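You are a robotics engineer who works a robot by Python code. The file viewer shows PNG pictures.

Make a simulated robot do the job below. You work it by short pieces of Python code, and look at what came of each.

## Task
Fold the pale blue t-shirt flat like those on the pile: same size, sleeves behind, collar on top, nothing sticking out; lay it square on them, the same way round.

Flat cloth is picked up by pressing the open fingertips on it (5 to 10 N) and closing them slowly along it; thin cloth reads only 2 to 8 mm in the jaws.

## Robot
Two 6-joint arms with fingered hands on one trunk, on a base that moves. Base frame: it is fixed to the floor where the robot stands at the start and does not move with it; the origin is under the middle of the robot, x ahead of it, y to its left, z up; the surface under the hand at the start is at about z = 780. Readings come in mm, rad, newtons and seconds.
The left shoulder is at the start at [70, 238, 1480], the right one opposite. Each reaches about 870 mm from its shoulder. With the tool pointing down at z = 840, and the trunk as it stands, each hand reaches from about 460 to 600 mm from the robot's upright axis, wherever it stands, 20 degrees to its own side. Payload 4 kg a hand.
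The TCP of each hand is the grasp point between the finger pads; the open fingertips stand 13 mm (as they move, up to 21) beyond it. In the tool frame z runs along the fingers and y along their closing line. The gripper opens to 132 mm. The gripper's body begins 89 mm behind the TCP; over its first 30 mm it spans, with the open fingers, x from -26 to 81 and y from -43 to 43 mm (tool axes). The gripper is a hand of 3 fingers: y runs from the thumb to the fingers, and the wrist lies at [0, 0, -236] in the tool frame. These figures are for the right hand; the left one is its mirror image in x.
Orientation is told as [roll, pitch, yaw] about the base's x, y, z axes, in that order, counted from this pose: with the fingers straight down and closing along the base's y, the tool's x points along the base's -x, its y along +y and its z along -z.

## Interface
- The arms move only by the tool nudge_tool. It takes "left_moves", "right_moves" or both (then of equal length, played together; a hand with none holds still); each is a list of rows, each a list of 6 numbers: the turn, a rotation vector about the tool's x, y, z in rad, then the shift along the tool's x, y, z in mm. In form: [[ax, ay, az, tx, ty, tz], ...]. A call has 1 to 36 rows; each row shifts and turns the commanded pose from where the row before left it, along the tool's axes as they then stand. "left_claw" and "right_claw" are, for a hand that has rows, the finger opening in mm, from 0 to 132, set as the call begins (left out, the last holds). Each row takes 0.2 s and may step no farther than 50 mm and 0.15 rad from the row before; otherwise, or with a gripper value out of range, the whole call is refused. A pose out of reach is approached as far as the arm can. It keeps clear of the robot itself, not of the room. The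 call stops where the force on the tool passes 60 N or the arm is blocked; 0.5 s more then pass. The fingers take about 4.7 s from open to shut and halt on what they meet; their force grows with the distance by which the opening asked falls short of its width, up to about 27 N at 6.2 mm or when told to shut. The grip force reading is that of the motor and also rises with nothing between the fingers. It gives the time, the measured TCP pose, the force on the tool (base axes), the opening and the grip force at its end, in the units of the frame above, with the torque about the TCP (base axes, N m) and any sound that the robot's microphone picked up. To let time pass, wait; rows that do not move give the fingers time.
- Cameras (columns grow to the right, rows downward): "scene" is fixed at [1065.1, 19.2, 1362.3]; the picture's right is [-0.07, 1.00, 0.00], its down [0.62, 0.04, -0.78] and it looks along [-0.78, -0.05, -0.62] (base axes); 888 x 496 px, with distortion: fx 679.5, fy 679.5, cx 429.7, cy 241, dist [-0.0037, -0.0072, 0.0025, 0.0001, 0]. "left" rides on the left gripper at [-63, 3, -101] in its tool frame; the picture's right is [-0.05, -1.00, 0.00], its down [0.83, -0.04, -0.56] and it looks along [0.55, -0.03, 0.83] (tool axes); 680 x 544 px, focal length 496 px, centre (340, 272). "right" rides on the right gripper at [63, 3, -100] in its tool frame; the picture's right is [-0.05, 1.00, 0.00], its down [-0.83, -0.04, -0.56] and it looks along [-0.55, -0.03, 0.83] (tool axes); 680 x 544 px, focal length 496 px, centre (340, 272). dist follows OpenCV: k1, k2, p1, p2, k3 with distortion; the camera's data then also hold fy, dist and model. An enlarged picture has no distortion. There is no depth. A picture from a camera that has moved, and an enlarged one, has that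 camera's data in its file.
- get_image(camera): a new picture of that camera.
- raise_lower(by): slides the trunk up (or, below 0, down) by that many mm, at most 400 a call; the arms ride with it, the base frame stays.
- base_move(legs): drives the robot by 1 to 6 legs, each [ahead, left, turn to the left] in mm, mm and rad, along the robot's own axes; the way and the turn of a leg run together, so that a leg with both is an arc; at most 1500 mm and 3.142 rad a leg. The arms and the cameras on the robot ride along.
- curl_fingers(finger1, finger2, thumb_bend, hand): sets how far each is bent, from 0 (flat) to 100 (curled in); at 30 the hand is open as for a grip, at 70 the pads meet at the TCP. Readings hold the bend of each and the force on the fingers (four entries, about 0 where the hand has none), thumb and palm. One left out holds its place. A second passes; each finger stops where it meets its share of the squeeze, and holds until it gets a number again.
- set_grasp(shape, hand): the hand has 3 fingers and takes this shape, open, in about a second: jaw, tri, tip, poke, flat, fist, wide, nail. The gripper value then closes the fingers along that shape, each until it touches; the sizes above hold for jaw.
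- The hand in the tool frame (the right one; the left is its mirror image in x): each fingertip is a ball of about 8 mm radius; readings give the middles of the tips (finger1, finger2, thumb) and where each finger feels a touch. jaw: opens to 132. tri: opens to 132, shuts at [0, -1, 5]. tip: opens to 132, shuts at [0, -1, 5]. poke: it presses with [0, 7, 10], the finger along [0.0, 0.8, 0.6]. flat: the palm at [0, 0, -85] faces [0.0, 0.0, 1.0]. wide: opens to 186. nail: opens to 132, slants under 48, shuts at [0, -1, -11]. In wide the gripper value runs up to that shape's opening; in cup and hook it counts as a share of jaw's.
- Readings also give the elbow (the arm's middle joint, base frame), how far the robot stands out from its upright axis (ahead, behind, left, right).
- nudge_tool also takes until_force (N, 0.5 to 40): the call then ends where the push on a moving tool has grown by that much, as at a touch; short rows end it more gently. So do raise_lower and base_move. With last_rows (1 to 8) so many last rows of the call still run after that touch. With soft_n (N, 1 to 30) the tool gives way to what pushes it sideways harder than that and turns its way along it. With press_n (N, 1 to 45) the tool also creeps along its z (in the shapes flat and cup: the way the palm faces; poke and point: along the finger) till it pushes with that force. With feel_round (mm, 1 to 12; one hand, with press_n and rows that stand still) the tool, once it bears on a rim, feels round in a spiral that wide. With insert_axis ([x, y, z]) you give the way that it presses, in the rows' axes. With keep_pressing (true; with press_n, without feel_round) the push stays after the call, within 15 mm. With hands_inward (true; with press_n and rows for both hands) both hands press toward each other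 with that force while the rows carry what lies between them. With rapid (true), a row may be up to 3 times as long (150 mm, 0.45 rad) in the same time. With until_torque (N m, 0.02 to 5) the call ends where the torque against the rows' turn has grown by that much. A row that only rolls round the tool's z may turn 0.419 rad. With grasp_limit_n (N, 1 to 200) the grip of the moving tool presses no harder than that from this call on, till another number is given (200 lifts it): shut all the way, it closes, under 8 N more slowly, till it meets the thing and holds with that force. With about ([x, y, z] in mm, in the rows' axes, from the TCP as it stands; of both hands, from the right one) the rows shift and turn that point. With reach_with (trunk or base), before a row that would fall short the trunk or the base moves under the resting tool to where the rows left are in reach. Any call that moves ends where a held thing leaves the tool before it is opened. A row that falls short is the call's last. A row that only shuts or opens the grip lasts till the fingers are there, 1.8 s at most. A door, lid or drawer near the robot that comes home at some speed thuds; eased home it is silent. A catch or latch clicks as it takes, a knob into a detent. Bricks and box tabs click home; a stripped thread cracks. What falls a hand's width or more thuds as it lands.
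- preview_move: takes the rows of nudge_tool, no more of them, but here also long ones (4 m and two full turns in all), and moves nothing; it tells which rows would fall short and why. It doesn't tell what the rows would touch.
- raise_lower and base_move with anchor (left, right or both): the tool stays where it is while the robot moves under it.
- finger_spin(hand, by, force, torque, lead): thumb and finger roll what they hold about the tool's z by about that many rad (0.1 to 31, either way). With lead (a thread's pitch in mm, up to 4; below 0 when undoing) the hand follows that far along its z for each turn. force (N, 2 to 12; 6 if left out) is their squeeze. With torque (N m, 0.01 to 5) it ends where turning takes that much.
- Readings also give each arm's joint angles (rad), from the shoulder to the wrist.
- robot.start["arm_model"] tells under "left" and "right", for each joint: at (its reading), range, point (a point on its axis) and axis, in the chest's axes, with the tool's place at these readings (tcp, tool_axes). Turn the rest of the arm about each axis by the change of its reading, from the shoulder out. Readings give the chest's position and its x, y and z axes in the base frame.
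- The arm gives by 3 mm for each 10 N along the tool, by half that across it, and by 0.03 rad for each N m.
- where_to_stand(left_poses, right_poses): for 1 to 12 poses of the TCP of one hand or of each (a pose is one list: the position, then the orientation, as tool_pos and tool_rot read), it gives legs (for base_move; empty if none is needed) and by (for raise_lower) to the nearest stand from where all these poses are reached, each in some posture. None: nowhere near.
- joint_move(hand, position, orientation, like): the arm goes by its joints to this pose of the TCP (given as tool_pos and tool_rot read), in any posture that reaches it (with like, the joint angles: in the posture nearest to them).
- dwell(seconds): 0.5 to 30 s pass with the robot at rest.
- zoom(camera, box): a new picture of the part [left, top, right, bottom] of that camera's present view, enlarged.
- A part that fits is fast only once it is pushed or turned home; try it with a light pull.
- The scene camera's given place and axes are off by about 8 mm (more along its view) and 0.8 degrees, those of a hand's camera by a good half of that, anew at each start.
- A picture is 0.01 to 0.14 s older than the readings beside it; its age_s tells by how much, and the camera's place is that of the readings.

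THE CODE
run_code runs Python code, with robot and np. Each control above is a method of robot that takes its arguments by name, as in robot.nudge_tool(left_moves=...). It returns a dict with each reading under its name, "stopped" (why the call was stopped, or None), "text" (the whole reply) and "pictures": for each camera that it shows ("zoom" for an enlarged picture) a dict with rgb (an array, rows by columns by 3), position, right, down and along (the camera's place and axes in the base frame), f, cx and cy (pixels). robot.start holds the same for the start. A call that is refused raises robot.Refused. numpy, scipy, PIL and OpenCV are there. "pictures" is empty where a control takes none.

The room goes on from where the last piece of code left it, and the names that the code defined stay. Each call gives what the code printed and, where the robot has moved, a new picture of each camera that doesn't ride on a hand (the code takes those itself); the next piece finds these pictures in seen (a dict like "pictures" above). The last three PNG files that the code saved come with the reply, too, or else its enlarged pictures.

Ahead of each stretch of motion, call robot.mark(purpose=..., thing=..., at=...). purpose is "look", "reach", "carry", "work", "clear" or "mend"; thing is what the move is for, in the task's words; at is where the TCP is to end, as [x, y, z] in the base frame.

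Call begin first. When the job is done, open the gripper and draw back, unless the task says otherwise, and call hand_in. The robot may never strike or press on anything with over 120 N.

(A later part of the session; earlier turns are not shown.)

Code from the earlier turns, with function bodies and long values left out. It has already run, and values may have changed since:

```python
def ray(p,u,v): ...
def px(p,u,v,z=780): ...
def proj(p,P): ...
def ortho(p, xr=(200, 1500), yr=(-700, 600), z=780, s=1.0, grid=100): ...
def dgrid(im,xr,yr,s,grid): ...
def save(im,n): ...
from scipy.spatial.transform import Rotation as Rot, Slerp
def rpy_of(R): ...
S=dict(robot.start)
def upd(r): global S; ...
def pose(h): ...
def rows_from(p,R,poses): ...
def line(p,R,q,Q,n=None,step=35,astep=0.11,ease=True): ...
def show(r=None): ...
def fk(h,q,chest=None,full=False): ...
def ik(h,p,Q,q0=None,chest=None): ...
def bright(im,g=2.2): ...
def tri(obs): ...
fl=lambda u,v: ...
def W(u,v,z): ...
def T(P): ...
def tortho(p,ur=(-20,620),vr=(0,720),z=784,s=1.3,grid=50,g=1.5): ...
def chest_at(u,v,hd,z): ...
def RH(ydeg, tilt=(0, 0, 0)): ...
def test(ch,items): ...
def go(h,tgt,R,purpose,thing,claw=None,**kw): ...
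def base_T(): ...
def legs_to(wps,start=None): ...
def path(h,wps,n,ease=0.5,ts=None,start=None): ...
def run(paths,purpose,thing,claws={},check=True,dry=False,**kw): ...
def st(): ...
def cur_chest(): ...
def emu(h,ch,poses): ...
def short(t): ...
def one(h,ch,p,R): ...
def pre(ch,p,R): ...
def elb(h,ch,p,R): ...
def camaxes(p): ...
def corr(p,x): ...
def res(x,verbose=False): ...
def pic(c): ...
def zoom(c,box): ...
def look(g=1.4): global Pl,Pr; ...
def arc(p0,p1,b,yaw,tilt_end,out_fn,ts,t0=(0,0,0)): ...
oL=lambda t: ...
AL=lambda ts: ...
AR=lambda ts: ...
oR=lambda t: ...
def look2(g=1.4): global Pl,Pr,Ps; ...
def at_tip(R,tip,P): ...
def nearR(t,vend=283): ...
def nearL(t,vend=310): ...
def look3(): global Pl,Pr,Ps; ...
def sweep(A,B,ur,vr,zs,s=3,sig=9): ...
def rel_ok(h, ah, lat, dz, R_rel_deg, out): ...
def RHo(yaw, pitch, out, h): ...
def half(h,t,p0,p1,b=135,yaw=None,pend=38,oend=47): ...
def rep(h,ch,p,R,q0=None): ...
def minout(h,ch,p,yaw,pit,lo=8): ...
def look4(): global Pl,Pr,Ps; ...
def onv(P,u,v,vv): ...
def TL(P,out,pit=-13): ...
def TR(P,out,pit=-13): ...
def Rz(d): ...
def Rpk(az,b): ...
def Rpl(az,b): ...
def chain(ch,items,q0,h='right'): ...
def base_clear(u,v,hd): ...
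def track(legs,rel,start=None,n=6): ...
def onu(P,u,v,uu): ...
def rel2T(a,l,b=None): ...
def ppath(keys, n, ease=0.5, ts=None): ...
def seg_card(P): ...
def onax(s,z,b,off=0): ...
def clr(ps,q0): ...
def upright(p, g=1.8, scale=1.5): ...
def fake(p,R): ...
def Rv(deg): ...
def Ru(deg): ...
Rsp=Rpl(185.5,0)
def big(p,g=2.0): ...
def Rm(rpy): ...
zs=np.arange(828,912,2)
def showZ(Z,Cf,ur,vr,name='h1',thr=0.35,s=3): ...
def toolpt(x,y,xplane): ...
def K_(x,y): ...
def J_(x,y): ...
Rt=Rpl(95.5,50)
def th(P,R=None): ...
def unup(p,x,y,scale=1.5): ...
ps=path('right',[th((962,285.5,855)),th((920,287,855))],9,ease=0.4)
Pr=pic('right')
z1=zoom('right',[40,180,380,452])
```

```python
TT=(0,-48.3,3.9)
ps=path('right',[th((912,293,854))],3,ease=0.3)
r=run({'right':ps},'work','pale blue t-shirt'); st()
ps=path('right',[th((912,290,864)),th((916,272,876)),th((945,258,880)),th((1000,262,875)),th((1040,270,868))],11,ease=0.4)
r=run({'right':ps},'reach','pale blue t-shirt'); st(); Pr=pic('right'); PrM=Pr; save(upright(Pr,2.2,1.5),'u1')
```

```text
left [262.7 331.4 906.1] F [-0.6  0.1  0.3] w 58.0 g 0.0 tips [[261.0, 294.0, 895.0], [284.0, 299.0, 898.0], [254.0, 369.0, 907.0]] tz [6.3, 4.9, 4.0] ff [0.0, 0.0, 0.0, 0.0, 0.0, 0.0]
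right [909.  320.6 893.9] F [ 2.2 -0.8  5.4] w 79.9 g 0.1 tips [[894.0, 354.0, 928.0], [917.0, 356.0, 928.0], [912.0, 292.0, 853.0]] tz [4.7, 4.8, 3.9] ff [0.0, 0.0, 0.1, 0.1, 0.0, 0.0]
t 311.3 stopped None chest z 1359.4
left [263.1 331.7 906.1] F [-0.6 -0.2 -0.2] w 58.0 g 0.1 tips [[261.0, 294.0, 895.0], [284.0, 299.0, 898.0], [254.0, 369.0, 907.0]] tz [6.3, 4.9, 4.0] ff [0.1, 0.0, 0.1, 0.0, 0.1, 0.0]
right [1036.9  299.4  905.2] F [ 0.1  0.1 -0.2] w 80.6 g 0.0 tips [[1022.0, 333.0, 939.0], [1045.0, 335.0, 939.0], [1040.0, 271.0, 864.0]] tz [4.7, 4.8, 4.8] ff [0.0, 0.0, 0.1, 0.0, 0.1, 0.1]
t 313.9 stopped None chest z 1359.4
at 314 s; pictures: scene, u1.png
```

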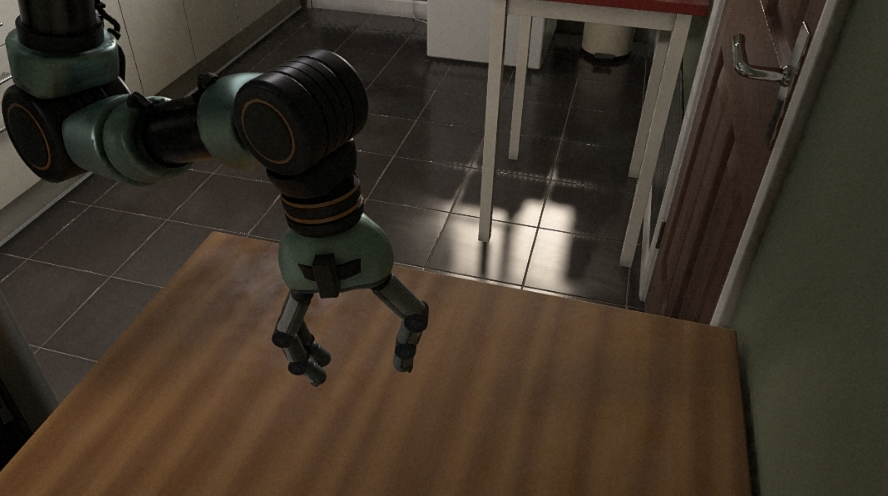

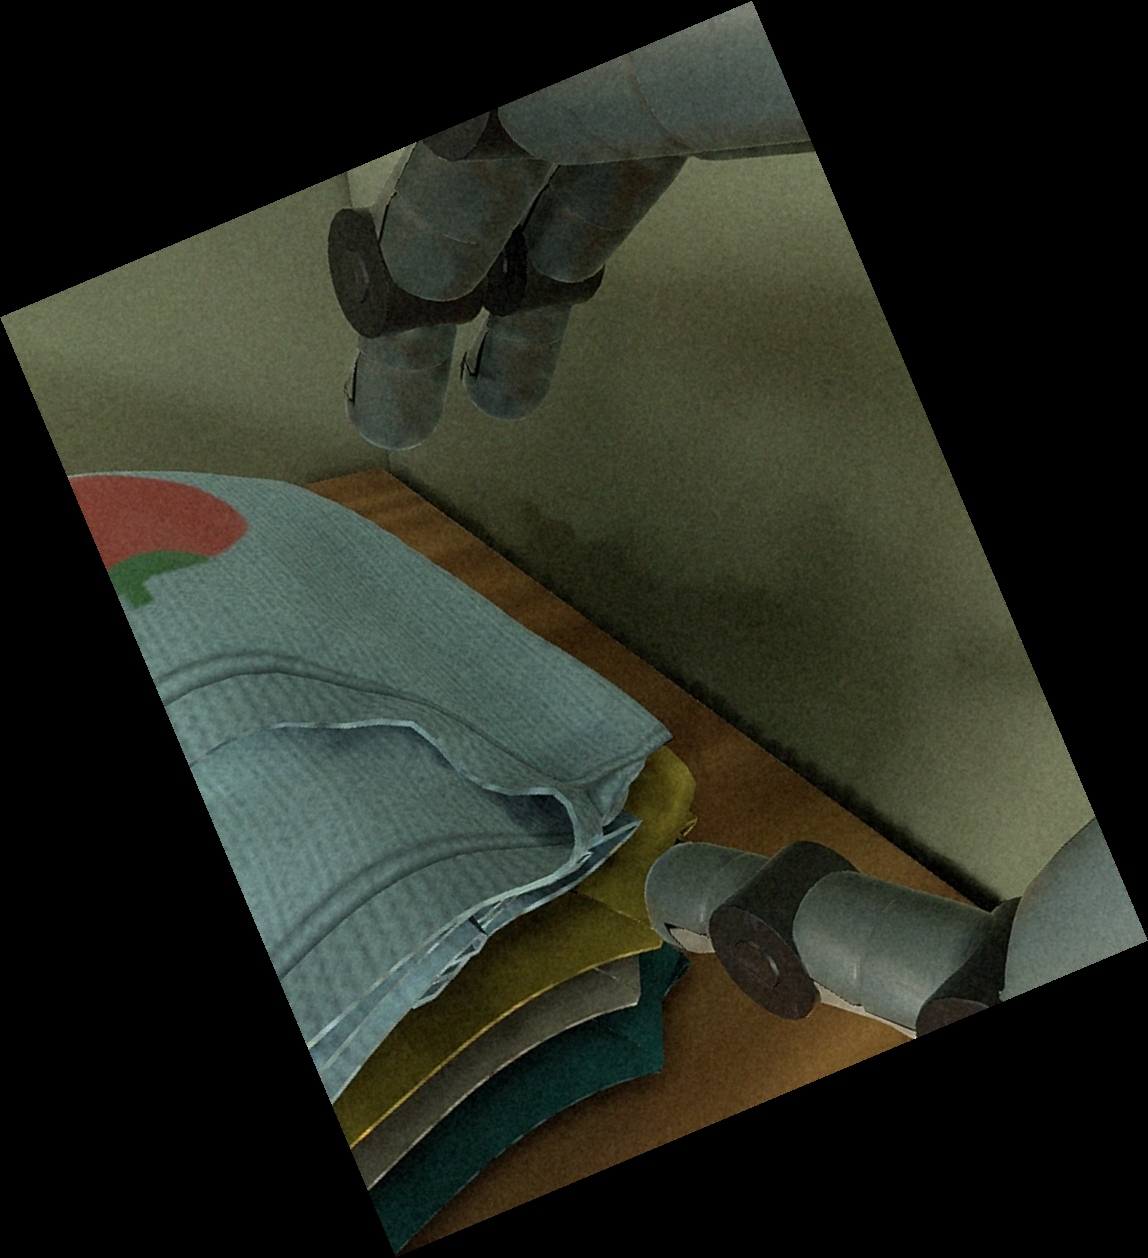

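```python
for k,(x,y),zz in [('hem tip',(641,822),(845,848)),('hem in',(590,873),(845,850)),('sh corner',(672,738),(848,852,858)),('peak',(560,790),(860,866,872)),('band low',(580,858),(854,860)),('band base',(603,828),(850,856)),('y peak',(662,946),(830,)),('y sh',(695,790),(835,)),('neck back',(400,965),(858,864,870))]:
    print(k,[T(px(*unup(Pr,x,y),z)).round() for z in zz])
z1=zoom('right',[60,90,340,314]); save(upright(z1,2.5,1.5),'z1')
```

```text
hem tip [array([1055.,  301.,  845.]), array([1053.,  299.,  848.])]
hem in [array([1037.,  297.,  845.]), array([1035.,  294.,  850.])]
sh corner [array([1078.,  316.,  848.]), array([1074.,  312.,  852.]), array([1069.,  308.,  858.])]
peak [array([1038.,  308.,  860.]), array([1034.,  303.,  866.]), array([1031.,  299.,  872.])]
band low [array([1033.,  295.,  854.]), array([1030.,  291.,  860.])]
band base [array([1044.,  301.,  850.]), array([1041.,  297.,  856.])]
y peak [array([1045.,  282.,  830.])]
y sh [array([1079.,  307.,  835.])]
neck back [array([993., 293., 858.]), array([992., 289., 864.]), array([991., 285., 870.])]
at 314 s; pictures: z1.png
```

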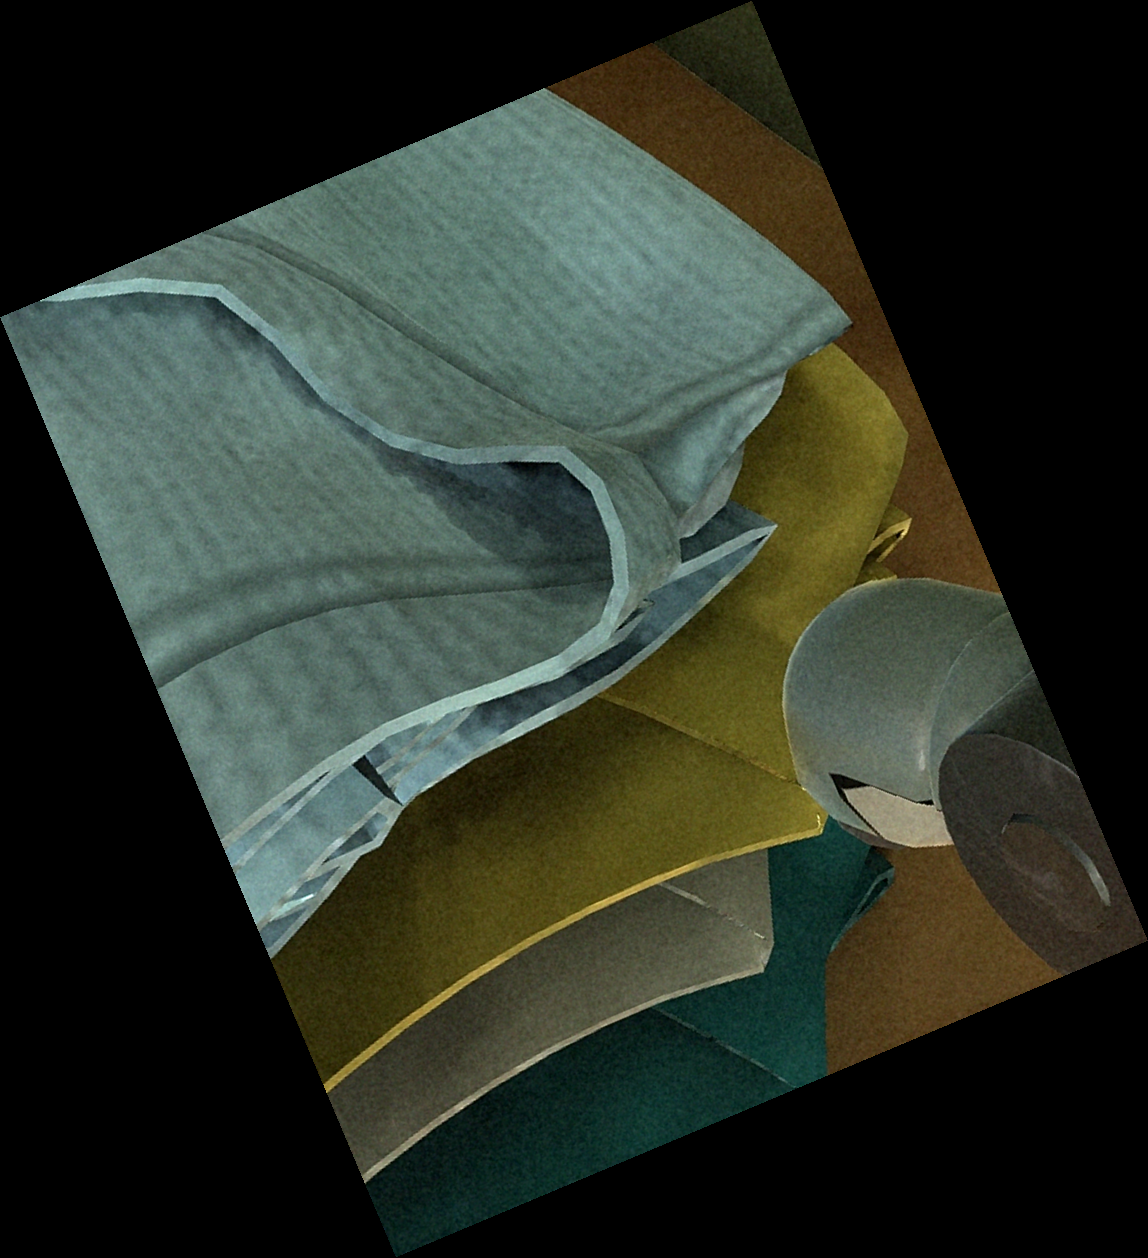

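```python
TT=(0,-48.5,4.3)
ps=path('right',[th((1045,292,862)),th((1045.5,305,861)),th((1045.5,305,855))],7,ease=0.4)
r=run({'right':ps},'reach','pale blue t-shirt'); st(); Pr=pic('right')
z1=zoom('right',[60,90,340,314]); save(upright(z1,2.5,1.5),'z1')
```

```text
left [263.  331.6 906.1] F [-0.4  0.1  0. ] w 58.0 g 0.1 tips [[261.0, 294.0, 895.0], [284.0, 299.0, 898.0], [254.0, 369.0, 907.0]] tz [6.3, 4.9, 4.0] ff [0.0, 0.0, 0.0, 0.0, 0.1, 0.0]
right [1042.6  332.4  895.5] F [ 0.3 -0.   0.3] w 80.6 g 0.2 tips [[1027.0, 366.0, 930.0], [1051.0, 368.0, 929.0], [1045.0, 304.0, 854.0]] tz [4.7, 4.8, 4.8] ff [0.0, 0.1, 0.0, 0.1, 0.0, 0.1]
t 315.6 stopped None chest z 1359.4
at 316 s; pictures: scene, z1.png
```

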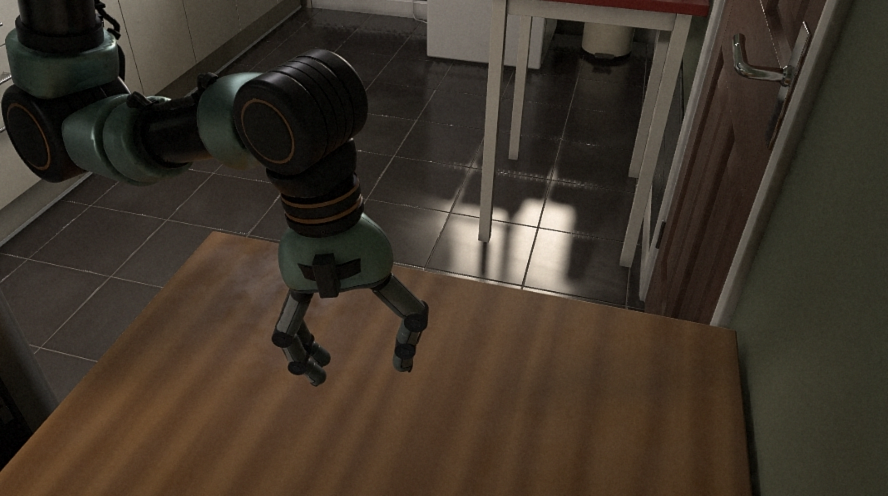

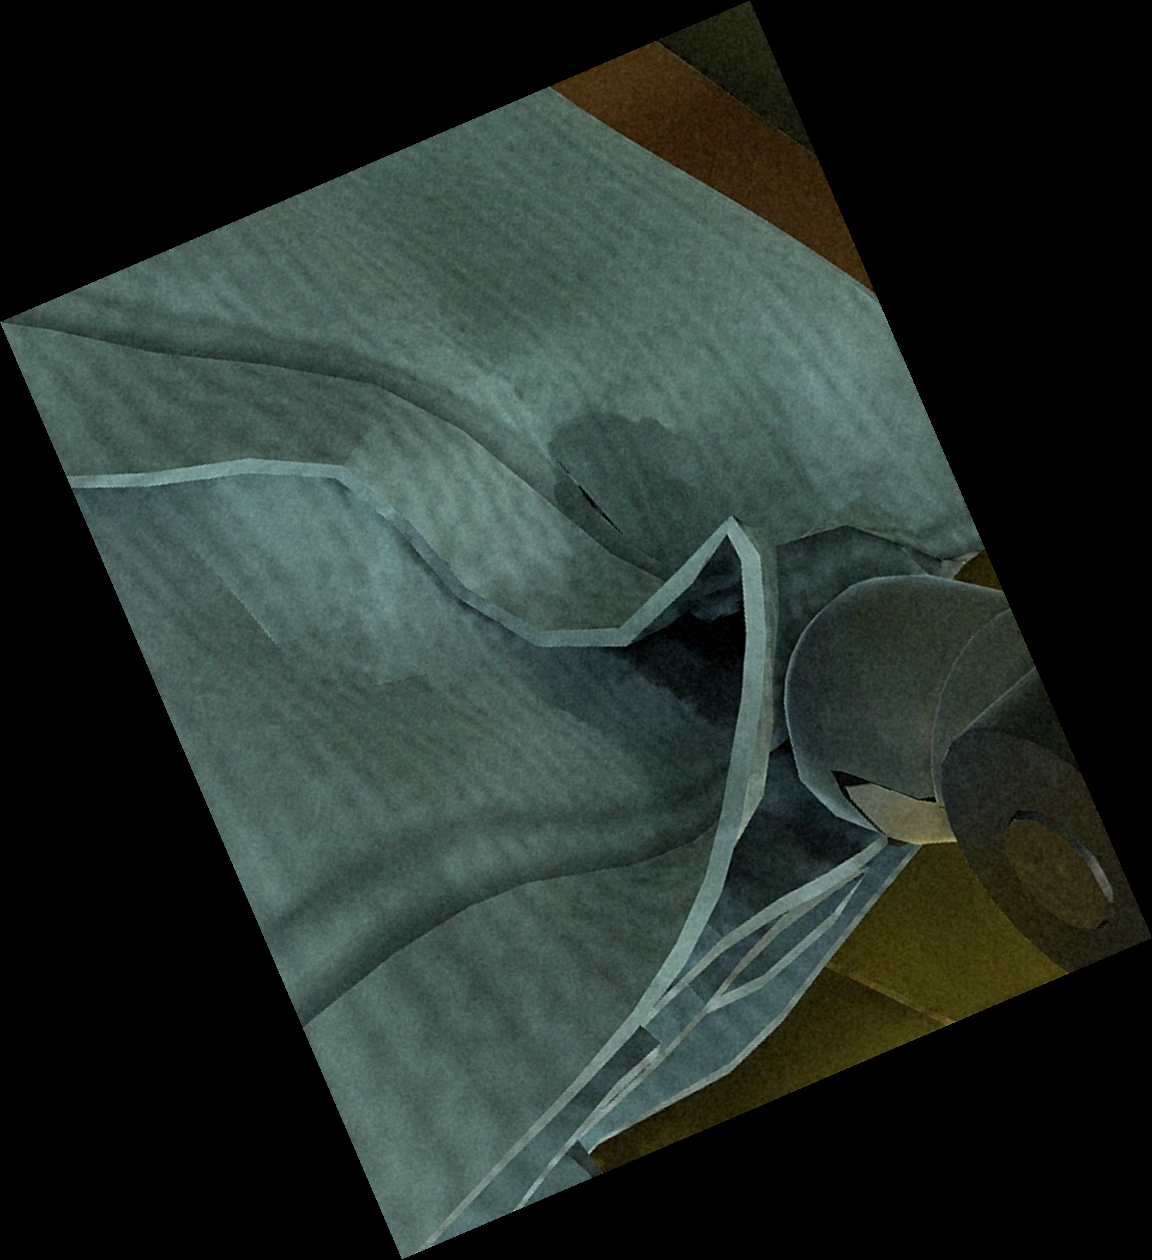

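```python
ps=path('right',[th((1045.5,307.5,853))],2,ease=0)
ps+=path('right',[th((1076,308.5,853))],7,ease=0.4,start=ps[-1])
r=run({'right':ps},'work','pale blue t-shirt'); st(); Pr=pic('right'); save(upright(Pr,2.2,1.5),'u1')
z1=zoom('right',[60,90,340,314]); save(upright(z1,2.5,1.5),'z1')
```

```text
left [262.5 331.7 906. ] F [-0.4  0.3 -0.2] w 58.0 g 0.0 tips [[260.0, 294.0, 895.0], [284.0, 299.0, 898.0], [254.0, 369.0, 907.0]] tz [6.3, 4.9, 4.0] ff [0.0, 0.0, 0.0, 0.1, 0.0, 0.0]
right [1072.8  336.8  893.9] F [-1.7  0.2  3. ] w 79.9 g 0.1 tips [[1058.0, 370.0, 928.0], [1081.0, 372.0, 928.0], [1076.0, 308.0, 853.0]] tz [4.7, 4.8, 3.9] ff [0.0, 0.1, 0.0, 0.0, 0.0, 0.1]
t 317.7 stopped None chest z 1359.4
at 318 s; pictures: scene, u1.png, z1.png
```

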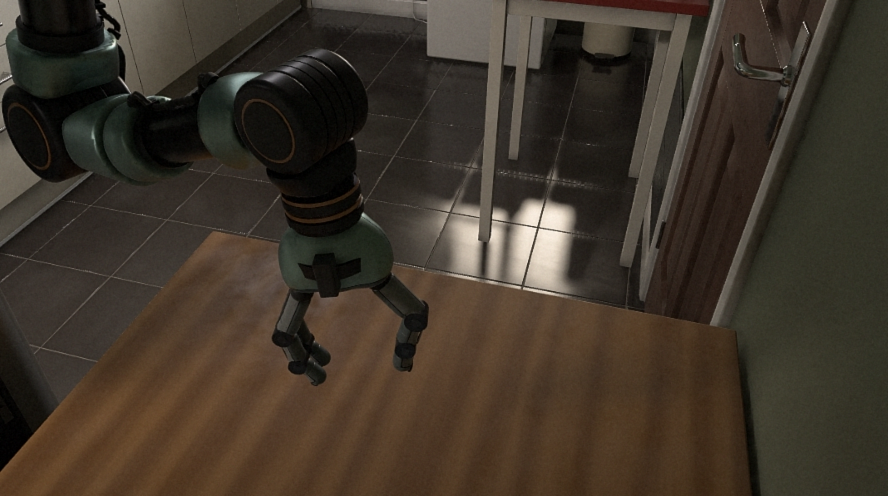

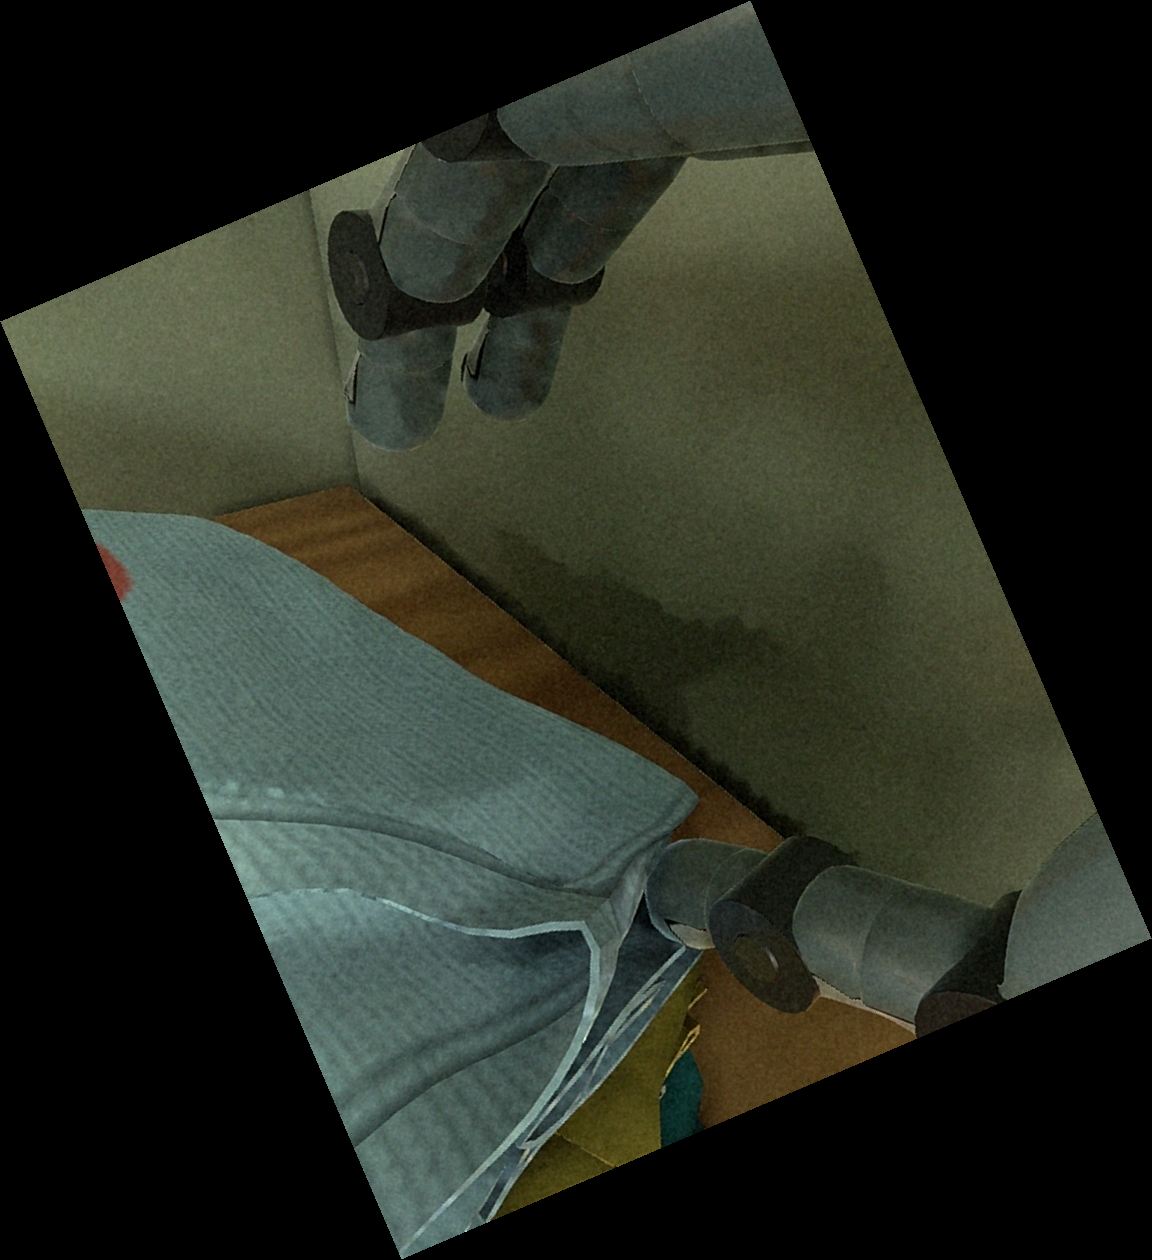

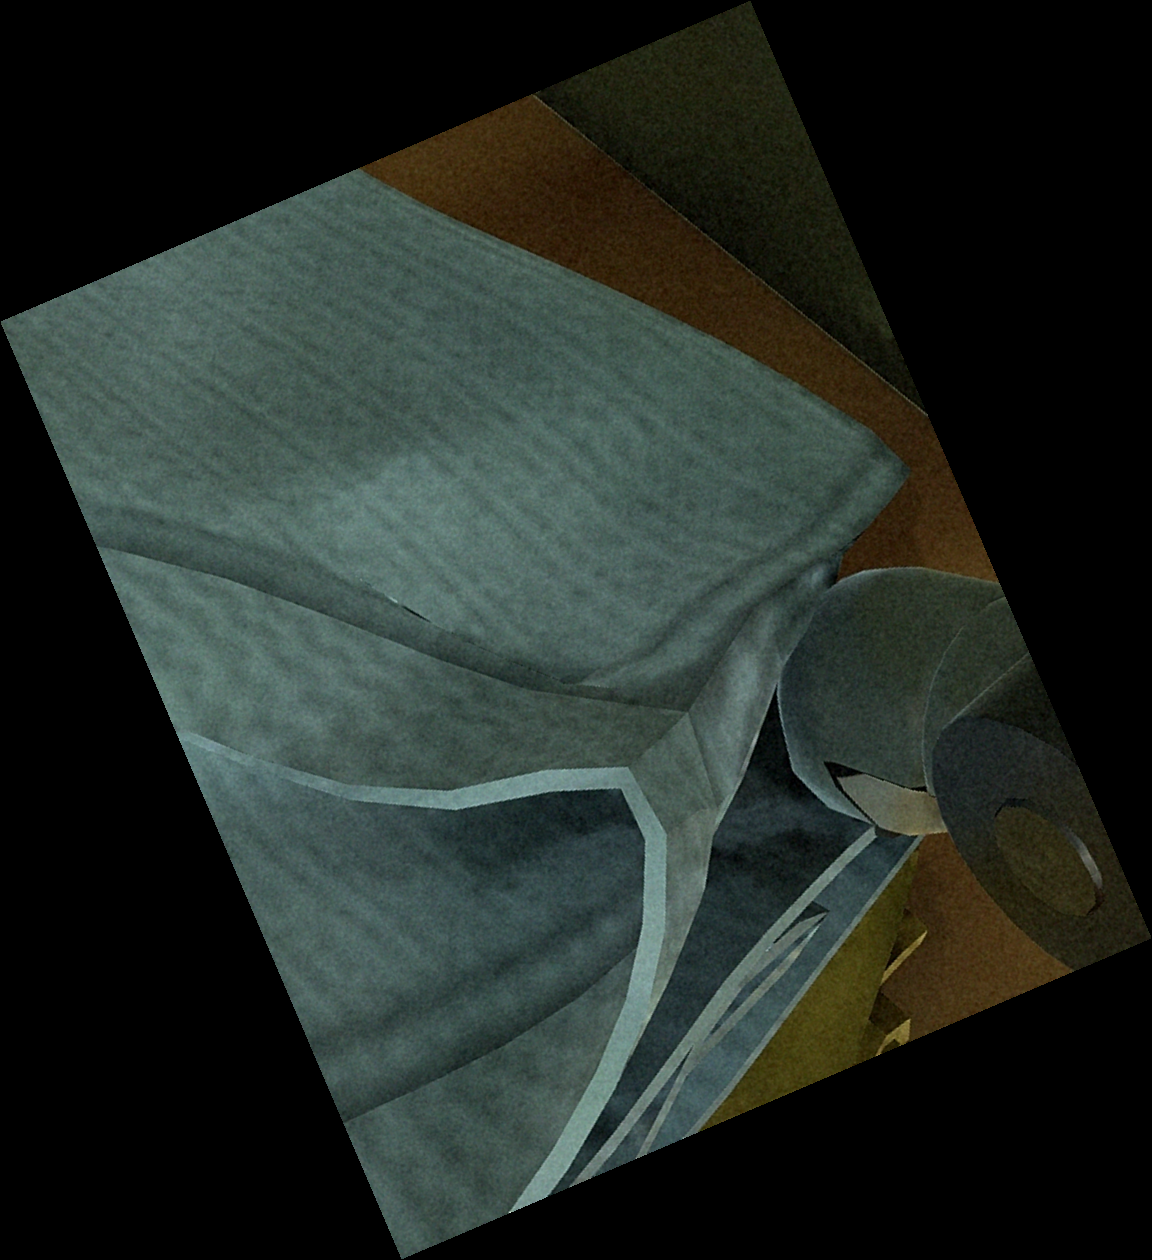

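```python
for k,(x,y),zz in [('sh corner',(700,797),(848,852,858)),('peak',(585,925),(860,866,872))]:
    print(k,[T(px(*unup(Pr,x,y),z)).round() for z in zz])
ps=path('right',[th((1076,304,863)),th((1072,288,880))],3,ease=0.0)
Rlook=Ru(12)@Rsp
mid=(W(1035,295,945),Rot.from_matrix(np.array([Rt,Rlook])).mean().as_matrix())
ps+=path('right',[mid,(W(994,285,955),Rlook)],14,ease=0.3,start=ps[-1])
r=run({'right':ps},'look','pale blue t-shirt',claws={'right':117}); st(); Pr=pic('right'); PrN=Pr; save(big(Pr,2.1)[::-1,::-1].copy(),'f1')
```

```text
sh corner [array([1097.,  328.,  848.]), array([1094.,  325.,  852.]), array([1089.,  321.,  858.])]
peak [array([1053.,  311.,  860.]), array([1051.,  308.,  866.]), array([1048.,  305.,  872.])]
left [262.8 331.7 906. ] F [-0.5  0.2 -0.2] w 58.0 g 0.1 tips [[261.0, 294.0, 895.0], [284.0, 299.0, 898.0], [254.0, 369.0, 907.0]] tz [6.3, 4.9, 4.0] ff [0.0, 0.1, 0.1, 0.0, 0.0, 0.0]
right [993.9 285.2 954. ] F [ 0.   0.3 -0.3] w 117.7 g 0.0 tips [[929.0, 268.0, 945.0], [928.0, 292.0, 950.0], [1061.0, 293.0, 952.0]] tz [4.6, 5.3, 4.2] ff [0.1, 0.0, 0.0, 0.0, 0.0, 0.0]
t 321.9 stopped None chest z 1359.4
at 322 s; pictures: scene, f1.png
```

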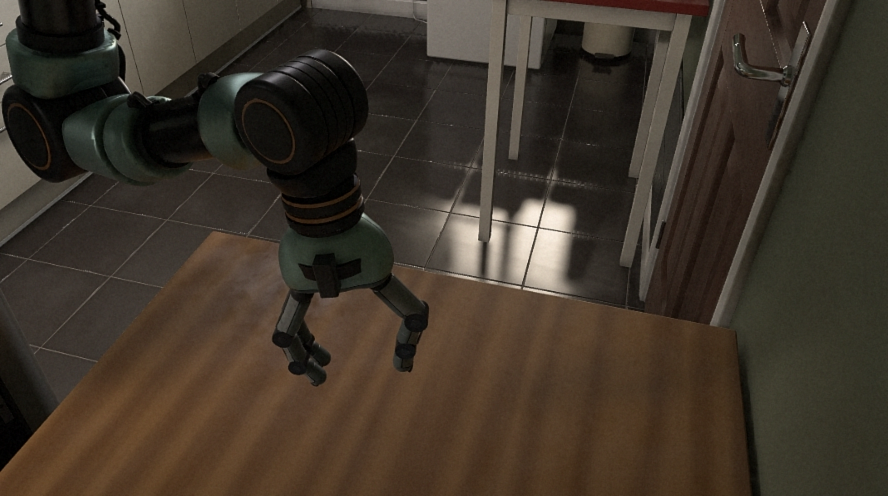

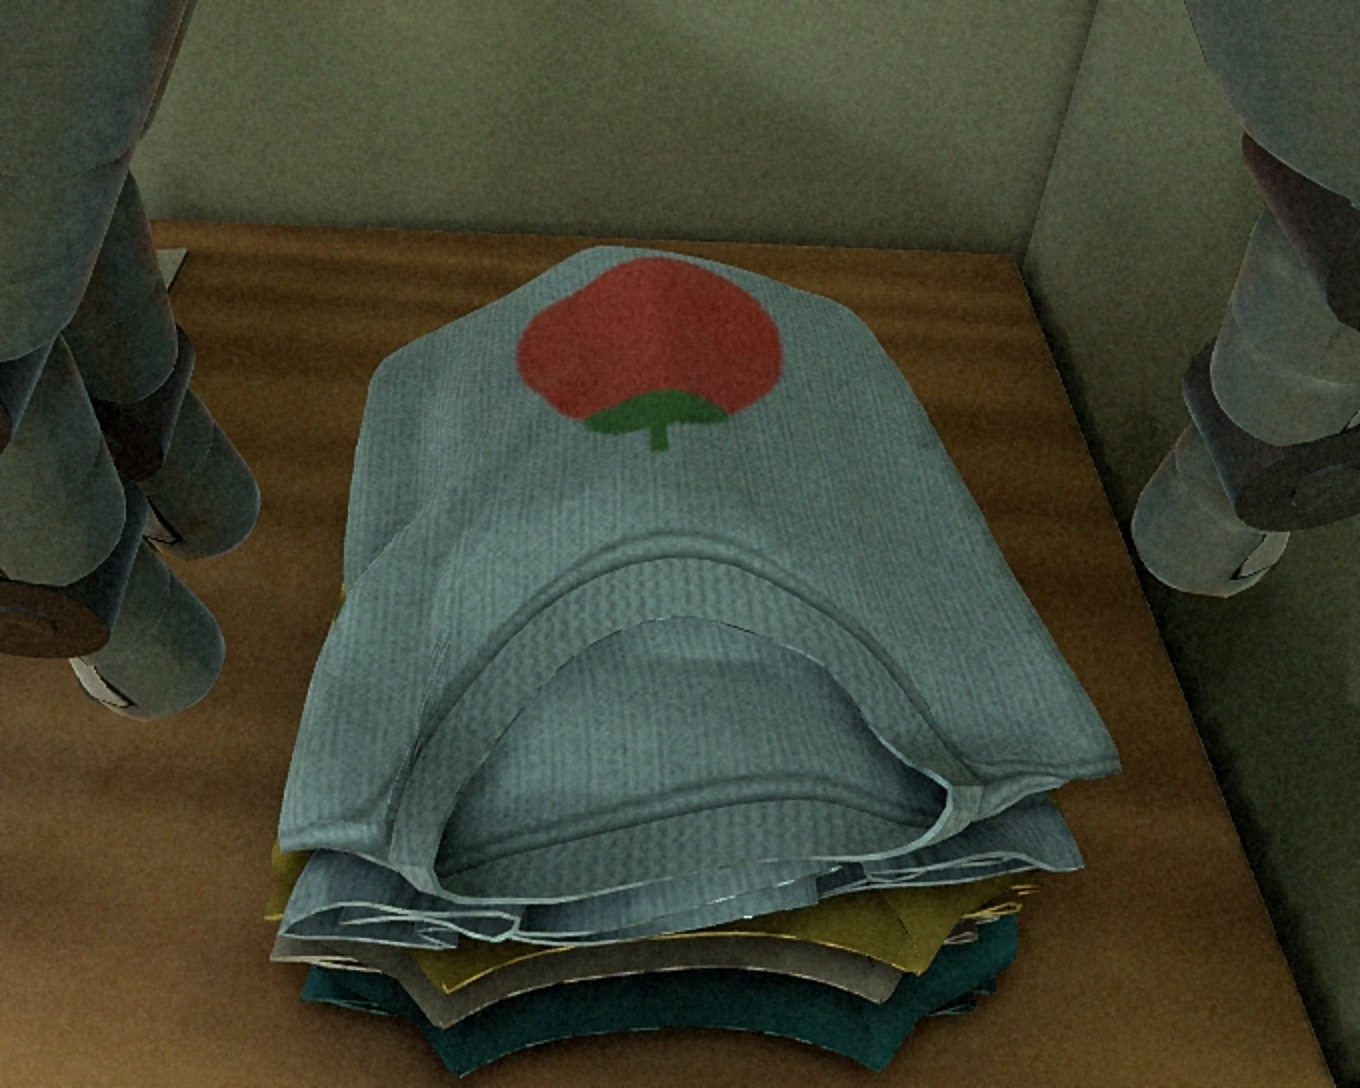

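```python
ps=path('right',[(W(988,335,965),Rsp)],4,ease=0.5)
r=run({'right':ps},'reach','pale blue t-shirt'); st(); Pr=pic('right'); PrO=Pr; save(big(Pr,2.1)[::-1,::-1].copy(),'f1')
Z,Cf=sweep(PrN,PrO,(870,1110),(260,540),zs,s=3,sig=10); showZ(Z,Cf,(870,1110),(260,540))
```

```text
left [262.8 331.4 906.2] F [-0.7  0.  -0.5] w 58.0 g 0.1 tips [[261.0, 294.0, 895.0], [284.0, 299.0, 898.0], [254.0, 369.0, 907.0]] tz [6.3, 4.9, 4.0] ff [0.1, 0.0, 0.0, 0.0, 0.1, 0.0]
right [988.6 334.6 964.9] F [ 0.3  0.2 -0.5] w 117.7 g 0.1 tips [[924.0, 316.0, 960.0], [922.0, 340.0, 960.0], [1056.0, 342.0, 961.0]] tz [4.6, 5.3, 4.2] ff [0.1, 0.0, 0.0, 0.0, 0.1, 0.0]
t 323.2 stopped None chest z 1359.4
at 323 s; pictures: scene, f1.png, h1.png
```

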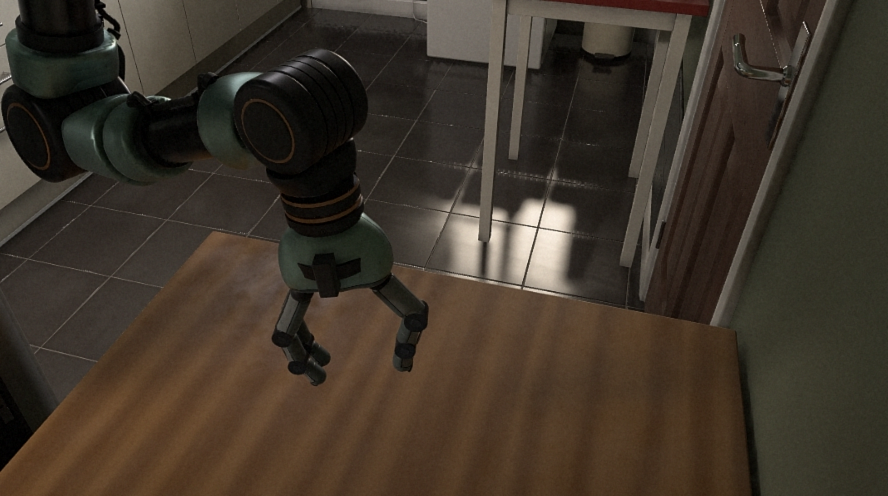

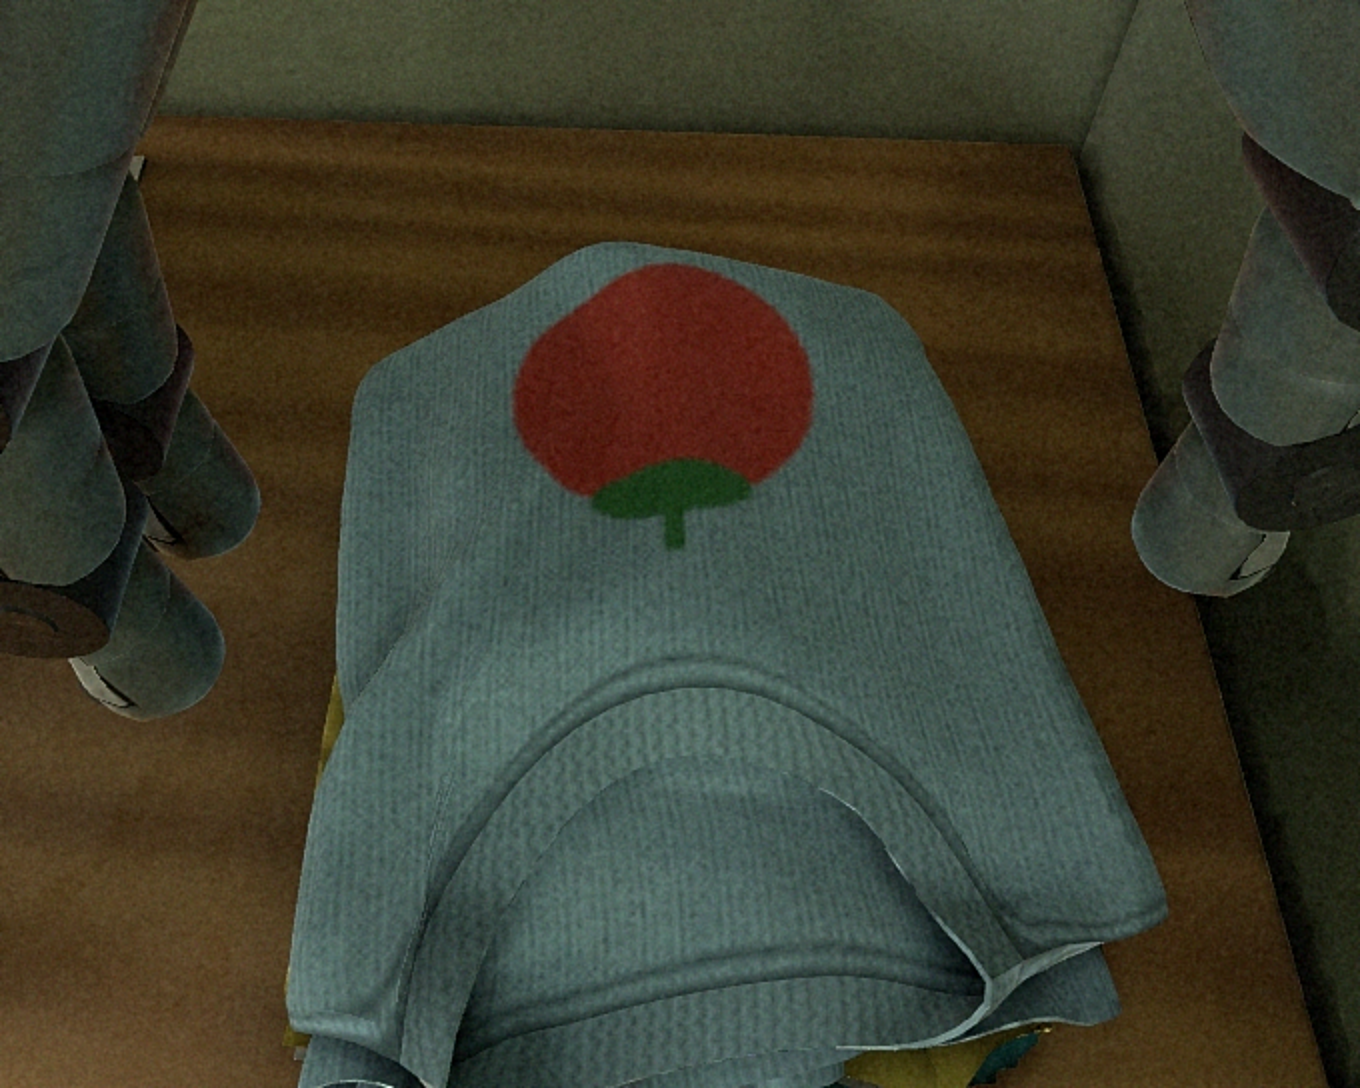

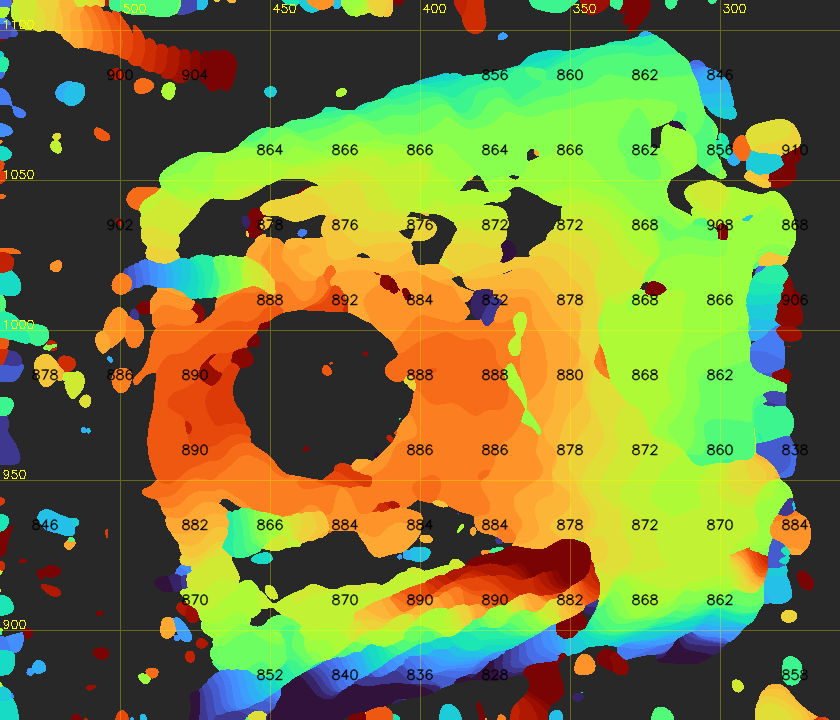

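```python
Rp=Rpl(95.5,55)
mid=(W(982,390,975),Rot.from_matrix(np.array([Rsp,Rp])).mean().as_matrix())
ps=path('right',[mid,(W(976,455,945),Rp)],17,ease=0.4)
clr(ps[::4]+[(W(976,455,885),Rp)],S['right_joint angles'])
r=run({'right':ps},'reach','pale blue t-shirt',claws={'right':14}); st(); Pr=pic('right'); PrP=Pr; save(upright(Pr,2.2,1.5),'u1')
```

```text
[988. 339. 967.] e 0.0 m 0.28 card 199.0 el [ 804.   81. 1180.] wr [ 995.  332. 1203.] [ 0.81  0.44  0.89  0.34 -1.73 -2.23]
[985. 362. 974.] e 0.0 m 0.37 card 219.0 el [ 818.   74. 1191.] wr [1025.  314. 1202.] [ 0.83  0.49  0.81  0.59 -1.64 -1.96]
[982. 394. 975.] e 0.0 m 0.56 card 228.0 el [ 825.   52. 1180.] wr [1039.  285. 1176.] [ 0.75  0.54  0.82  0.9  -1.44 -1.6 ]
[978. 429. 962.] e 0.0 m 0.85 card 215.0 el [ 815.   27. 1152.] wr [1023.  265. 1126.] [ 0.62  0.54  0.89  1.13 -1.14 -1.27]
[976. 455. 945.] e 0.0 m 0.86 card 189.0 el [ 797.   20. 1131.] wr [ 994.  262. 1081.] [ 0.54  0.49  0.9   1.22 -0.87 -1.08]
[976. 455. 885.] e 0.0 m 0.5 card 171.0 el [ 792.   54. 1146.] wr [ 995.  262. 1021.] [ 0.65  0.43  0.53  1.37 -0.79 -1.41]
left [262.7 331.7 906. ] F [-0.6  0.2  0. ] w 58.0 g 0.0 tips [[261.0, 294.0, 895.0], [284.0, 299.0, 898.0], [254.0, 369.0, 907.0]] tz [6.3, 4.9, 4.0] ff [0.0, 0.0, 0.1, 0.0, 0.0, 0.1]
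right [975.8 455.3 945. ] F [ 0.2  0.1 -0.4] w 14.8 g 0.0 tips [[963.0, 467.0, 954.0], [986.0, 469.0, 954.0], [976.0, 449.0, 929.0]] tz [5.1, 5.1, 3.8] ff [0.1, 0.0, 0.0, 0.0, 0.0, 0.0]
t 327.8 stopped None chest z 1359.4
at 328 s; pictures: scene, u1.png
```

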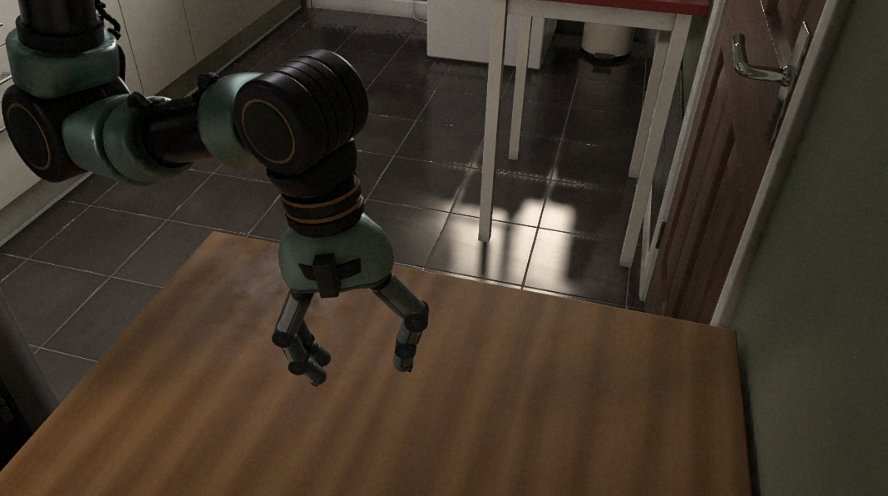

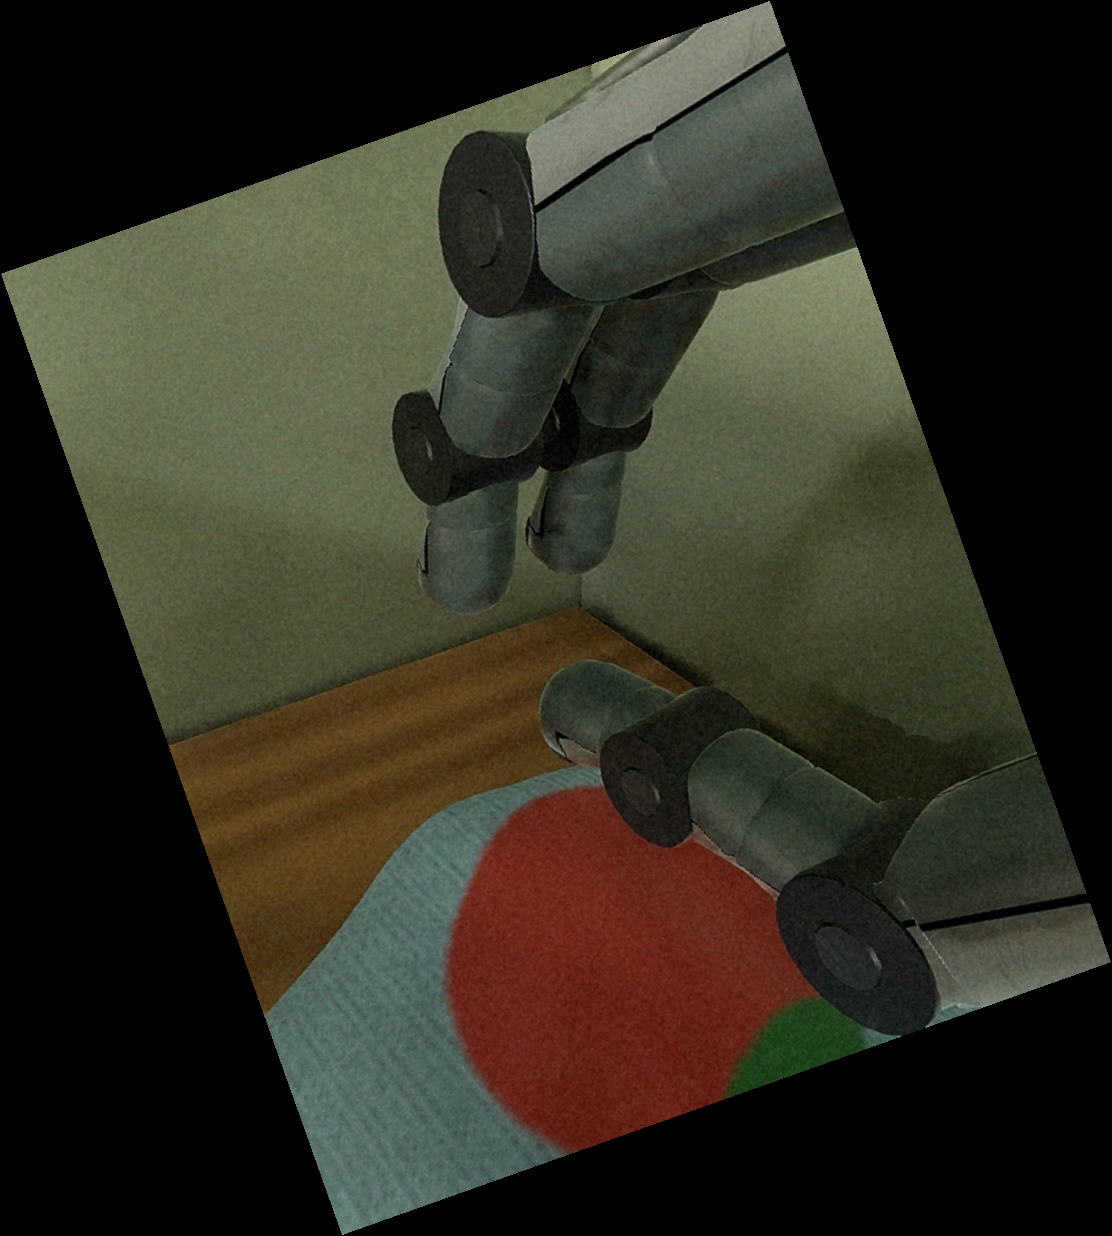

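```python
ps=path('right',[(W(974.5,466,918),Rp)],3,ease=0.3)
ps+=[(W(974.5,466,z),Rp) for z in (912,906,900,895,890,886,882,879,876)]
r=run({'right':ps},'work','pale blue t-shirt',until_force=6); st(); Pr=pic('right'); save(upright(Pr,2.2,1.5),'u1')
```

```text
left [262.3 331.4 906. ] F [-0.7 -0.2  0.3] w 58.0 g 0.0 tips [[260.0, 294.0, 895.0], [283.0, 299.0, 898.0], [253.0, 369.0, 907.0]] tz [6.3, 4.9, 4.0] ff [0.1, 0.0, 0.1, 0.0, 0.0, 0.0]
right [975.2 466.9 878. ] F [-0.3 -0.1  4.7] w 13.3 g 0.0 tips [[962.0, 478.0, 887.0], [986.0, 481.0, 887.0], [976.0, 462.0, 864.0]] tz [5.1, 5.1, 4.0] ff [0.1, 0.0, 0.0, 0.1, 0.0, 0.0]
t 331.4 stopped None chest z 1359.4
at 332 s; pictures: scene, u1.png
```

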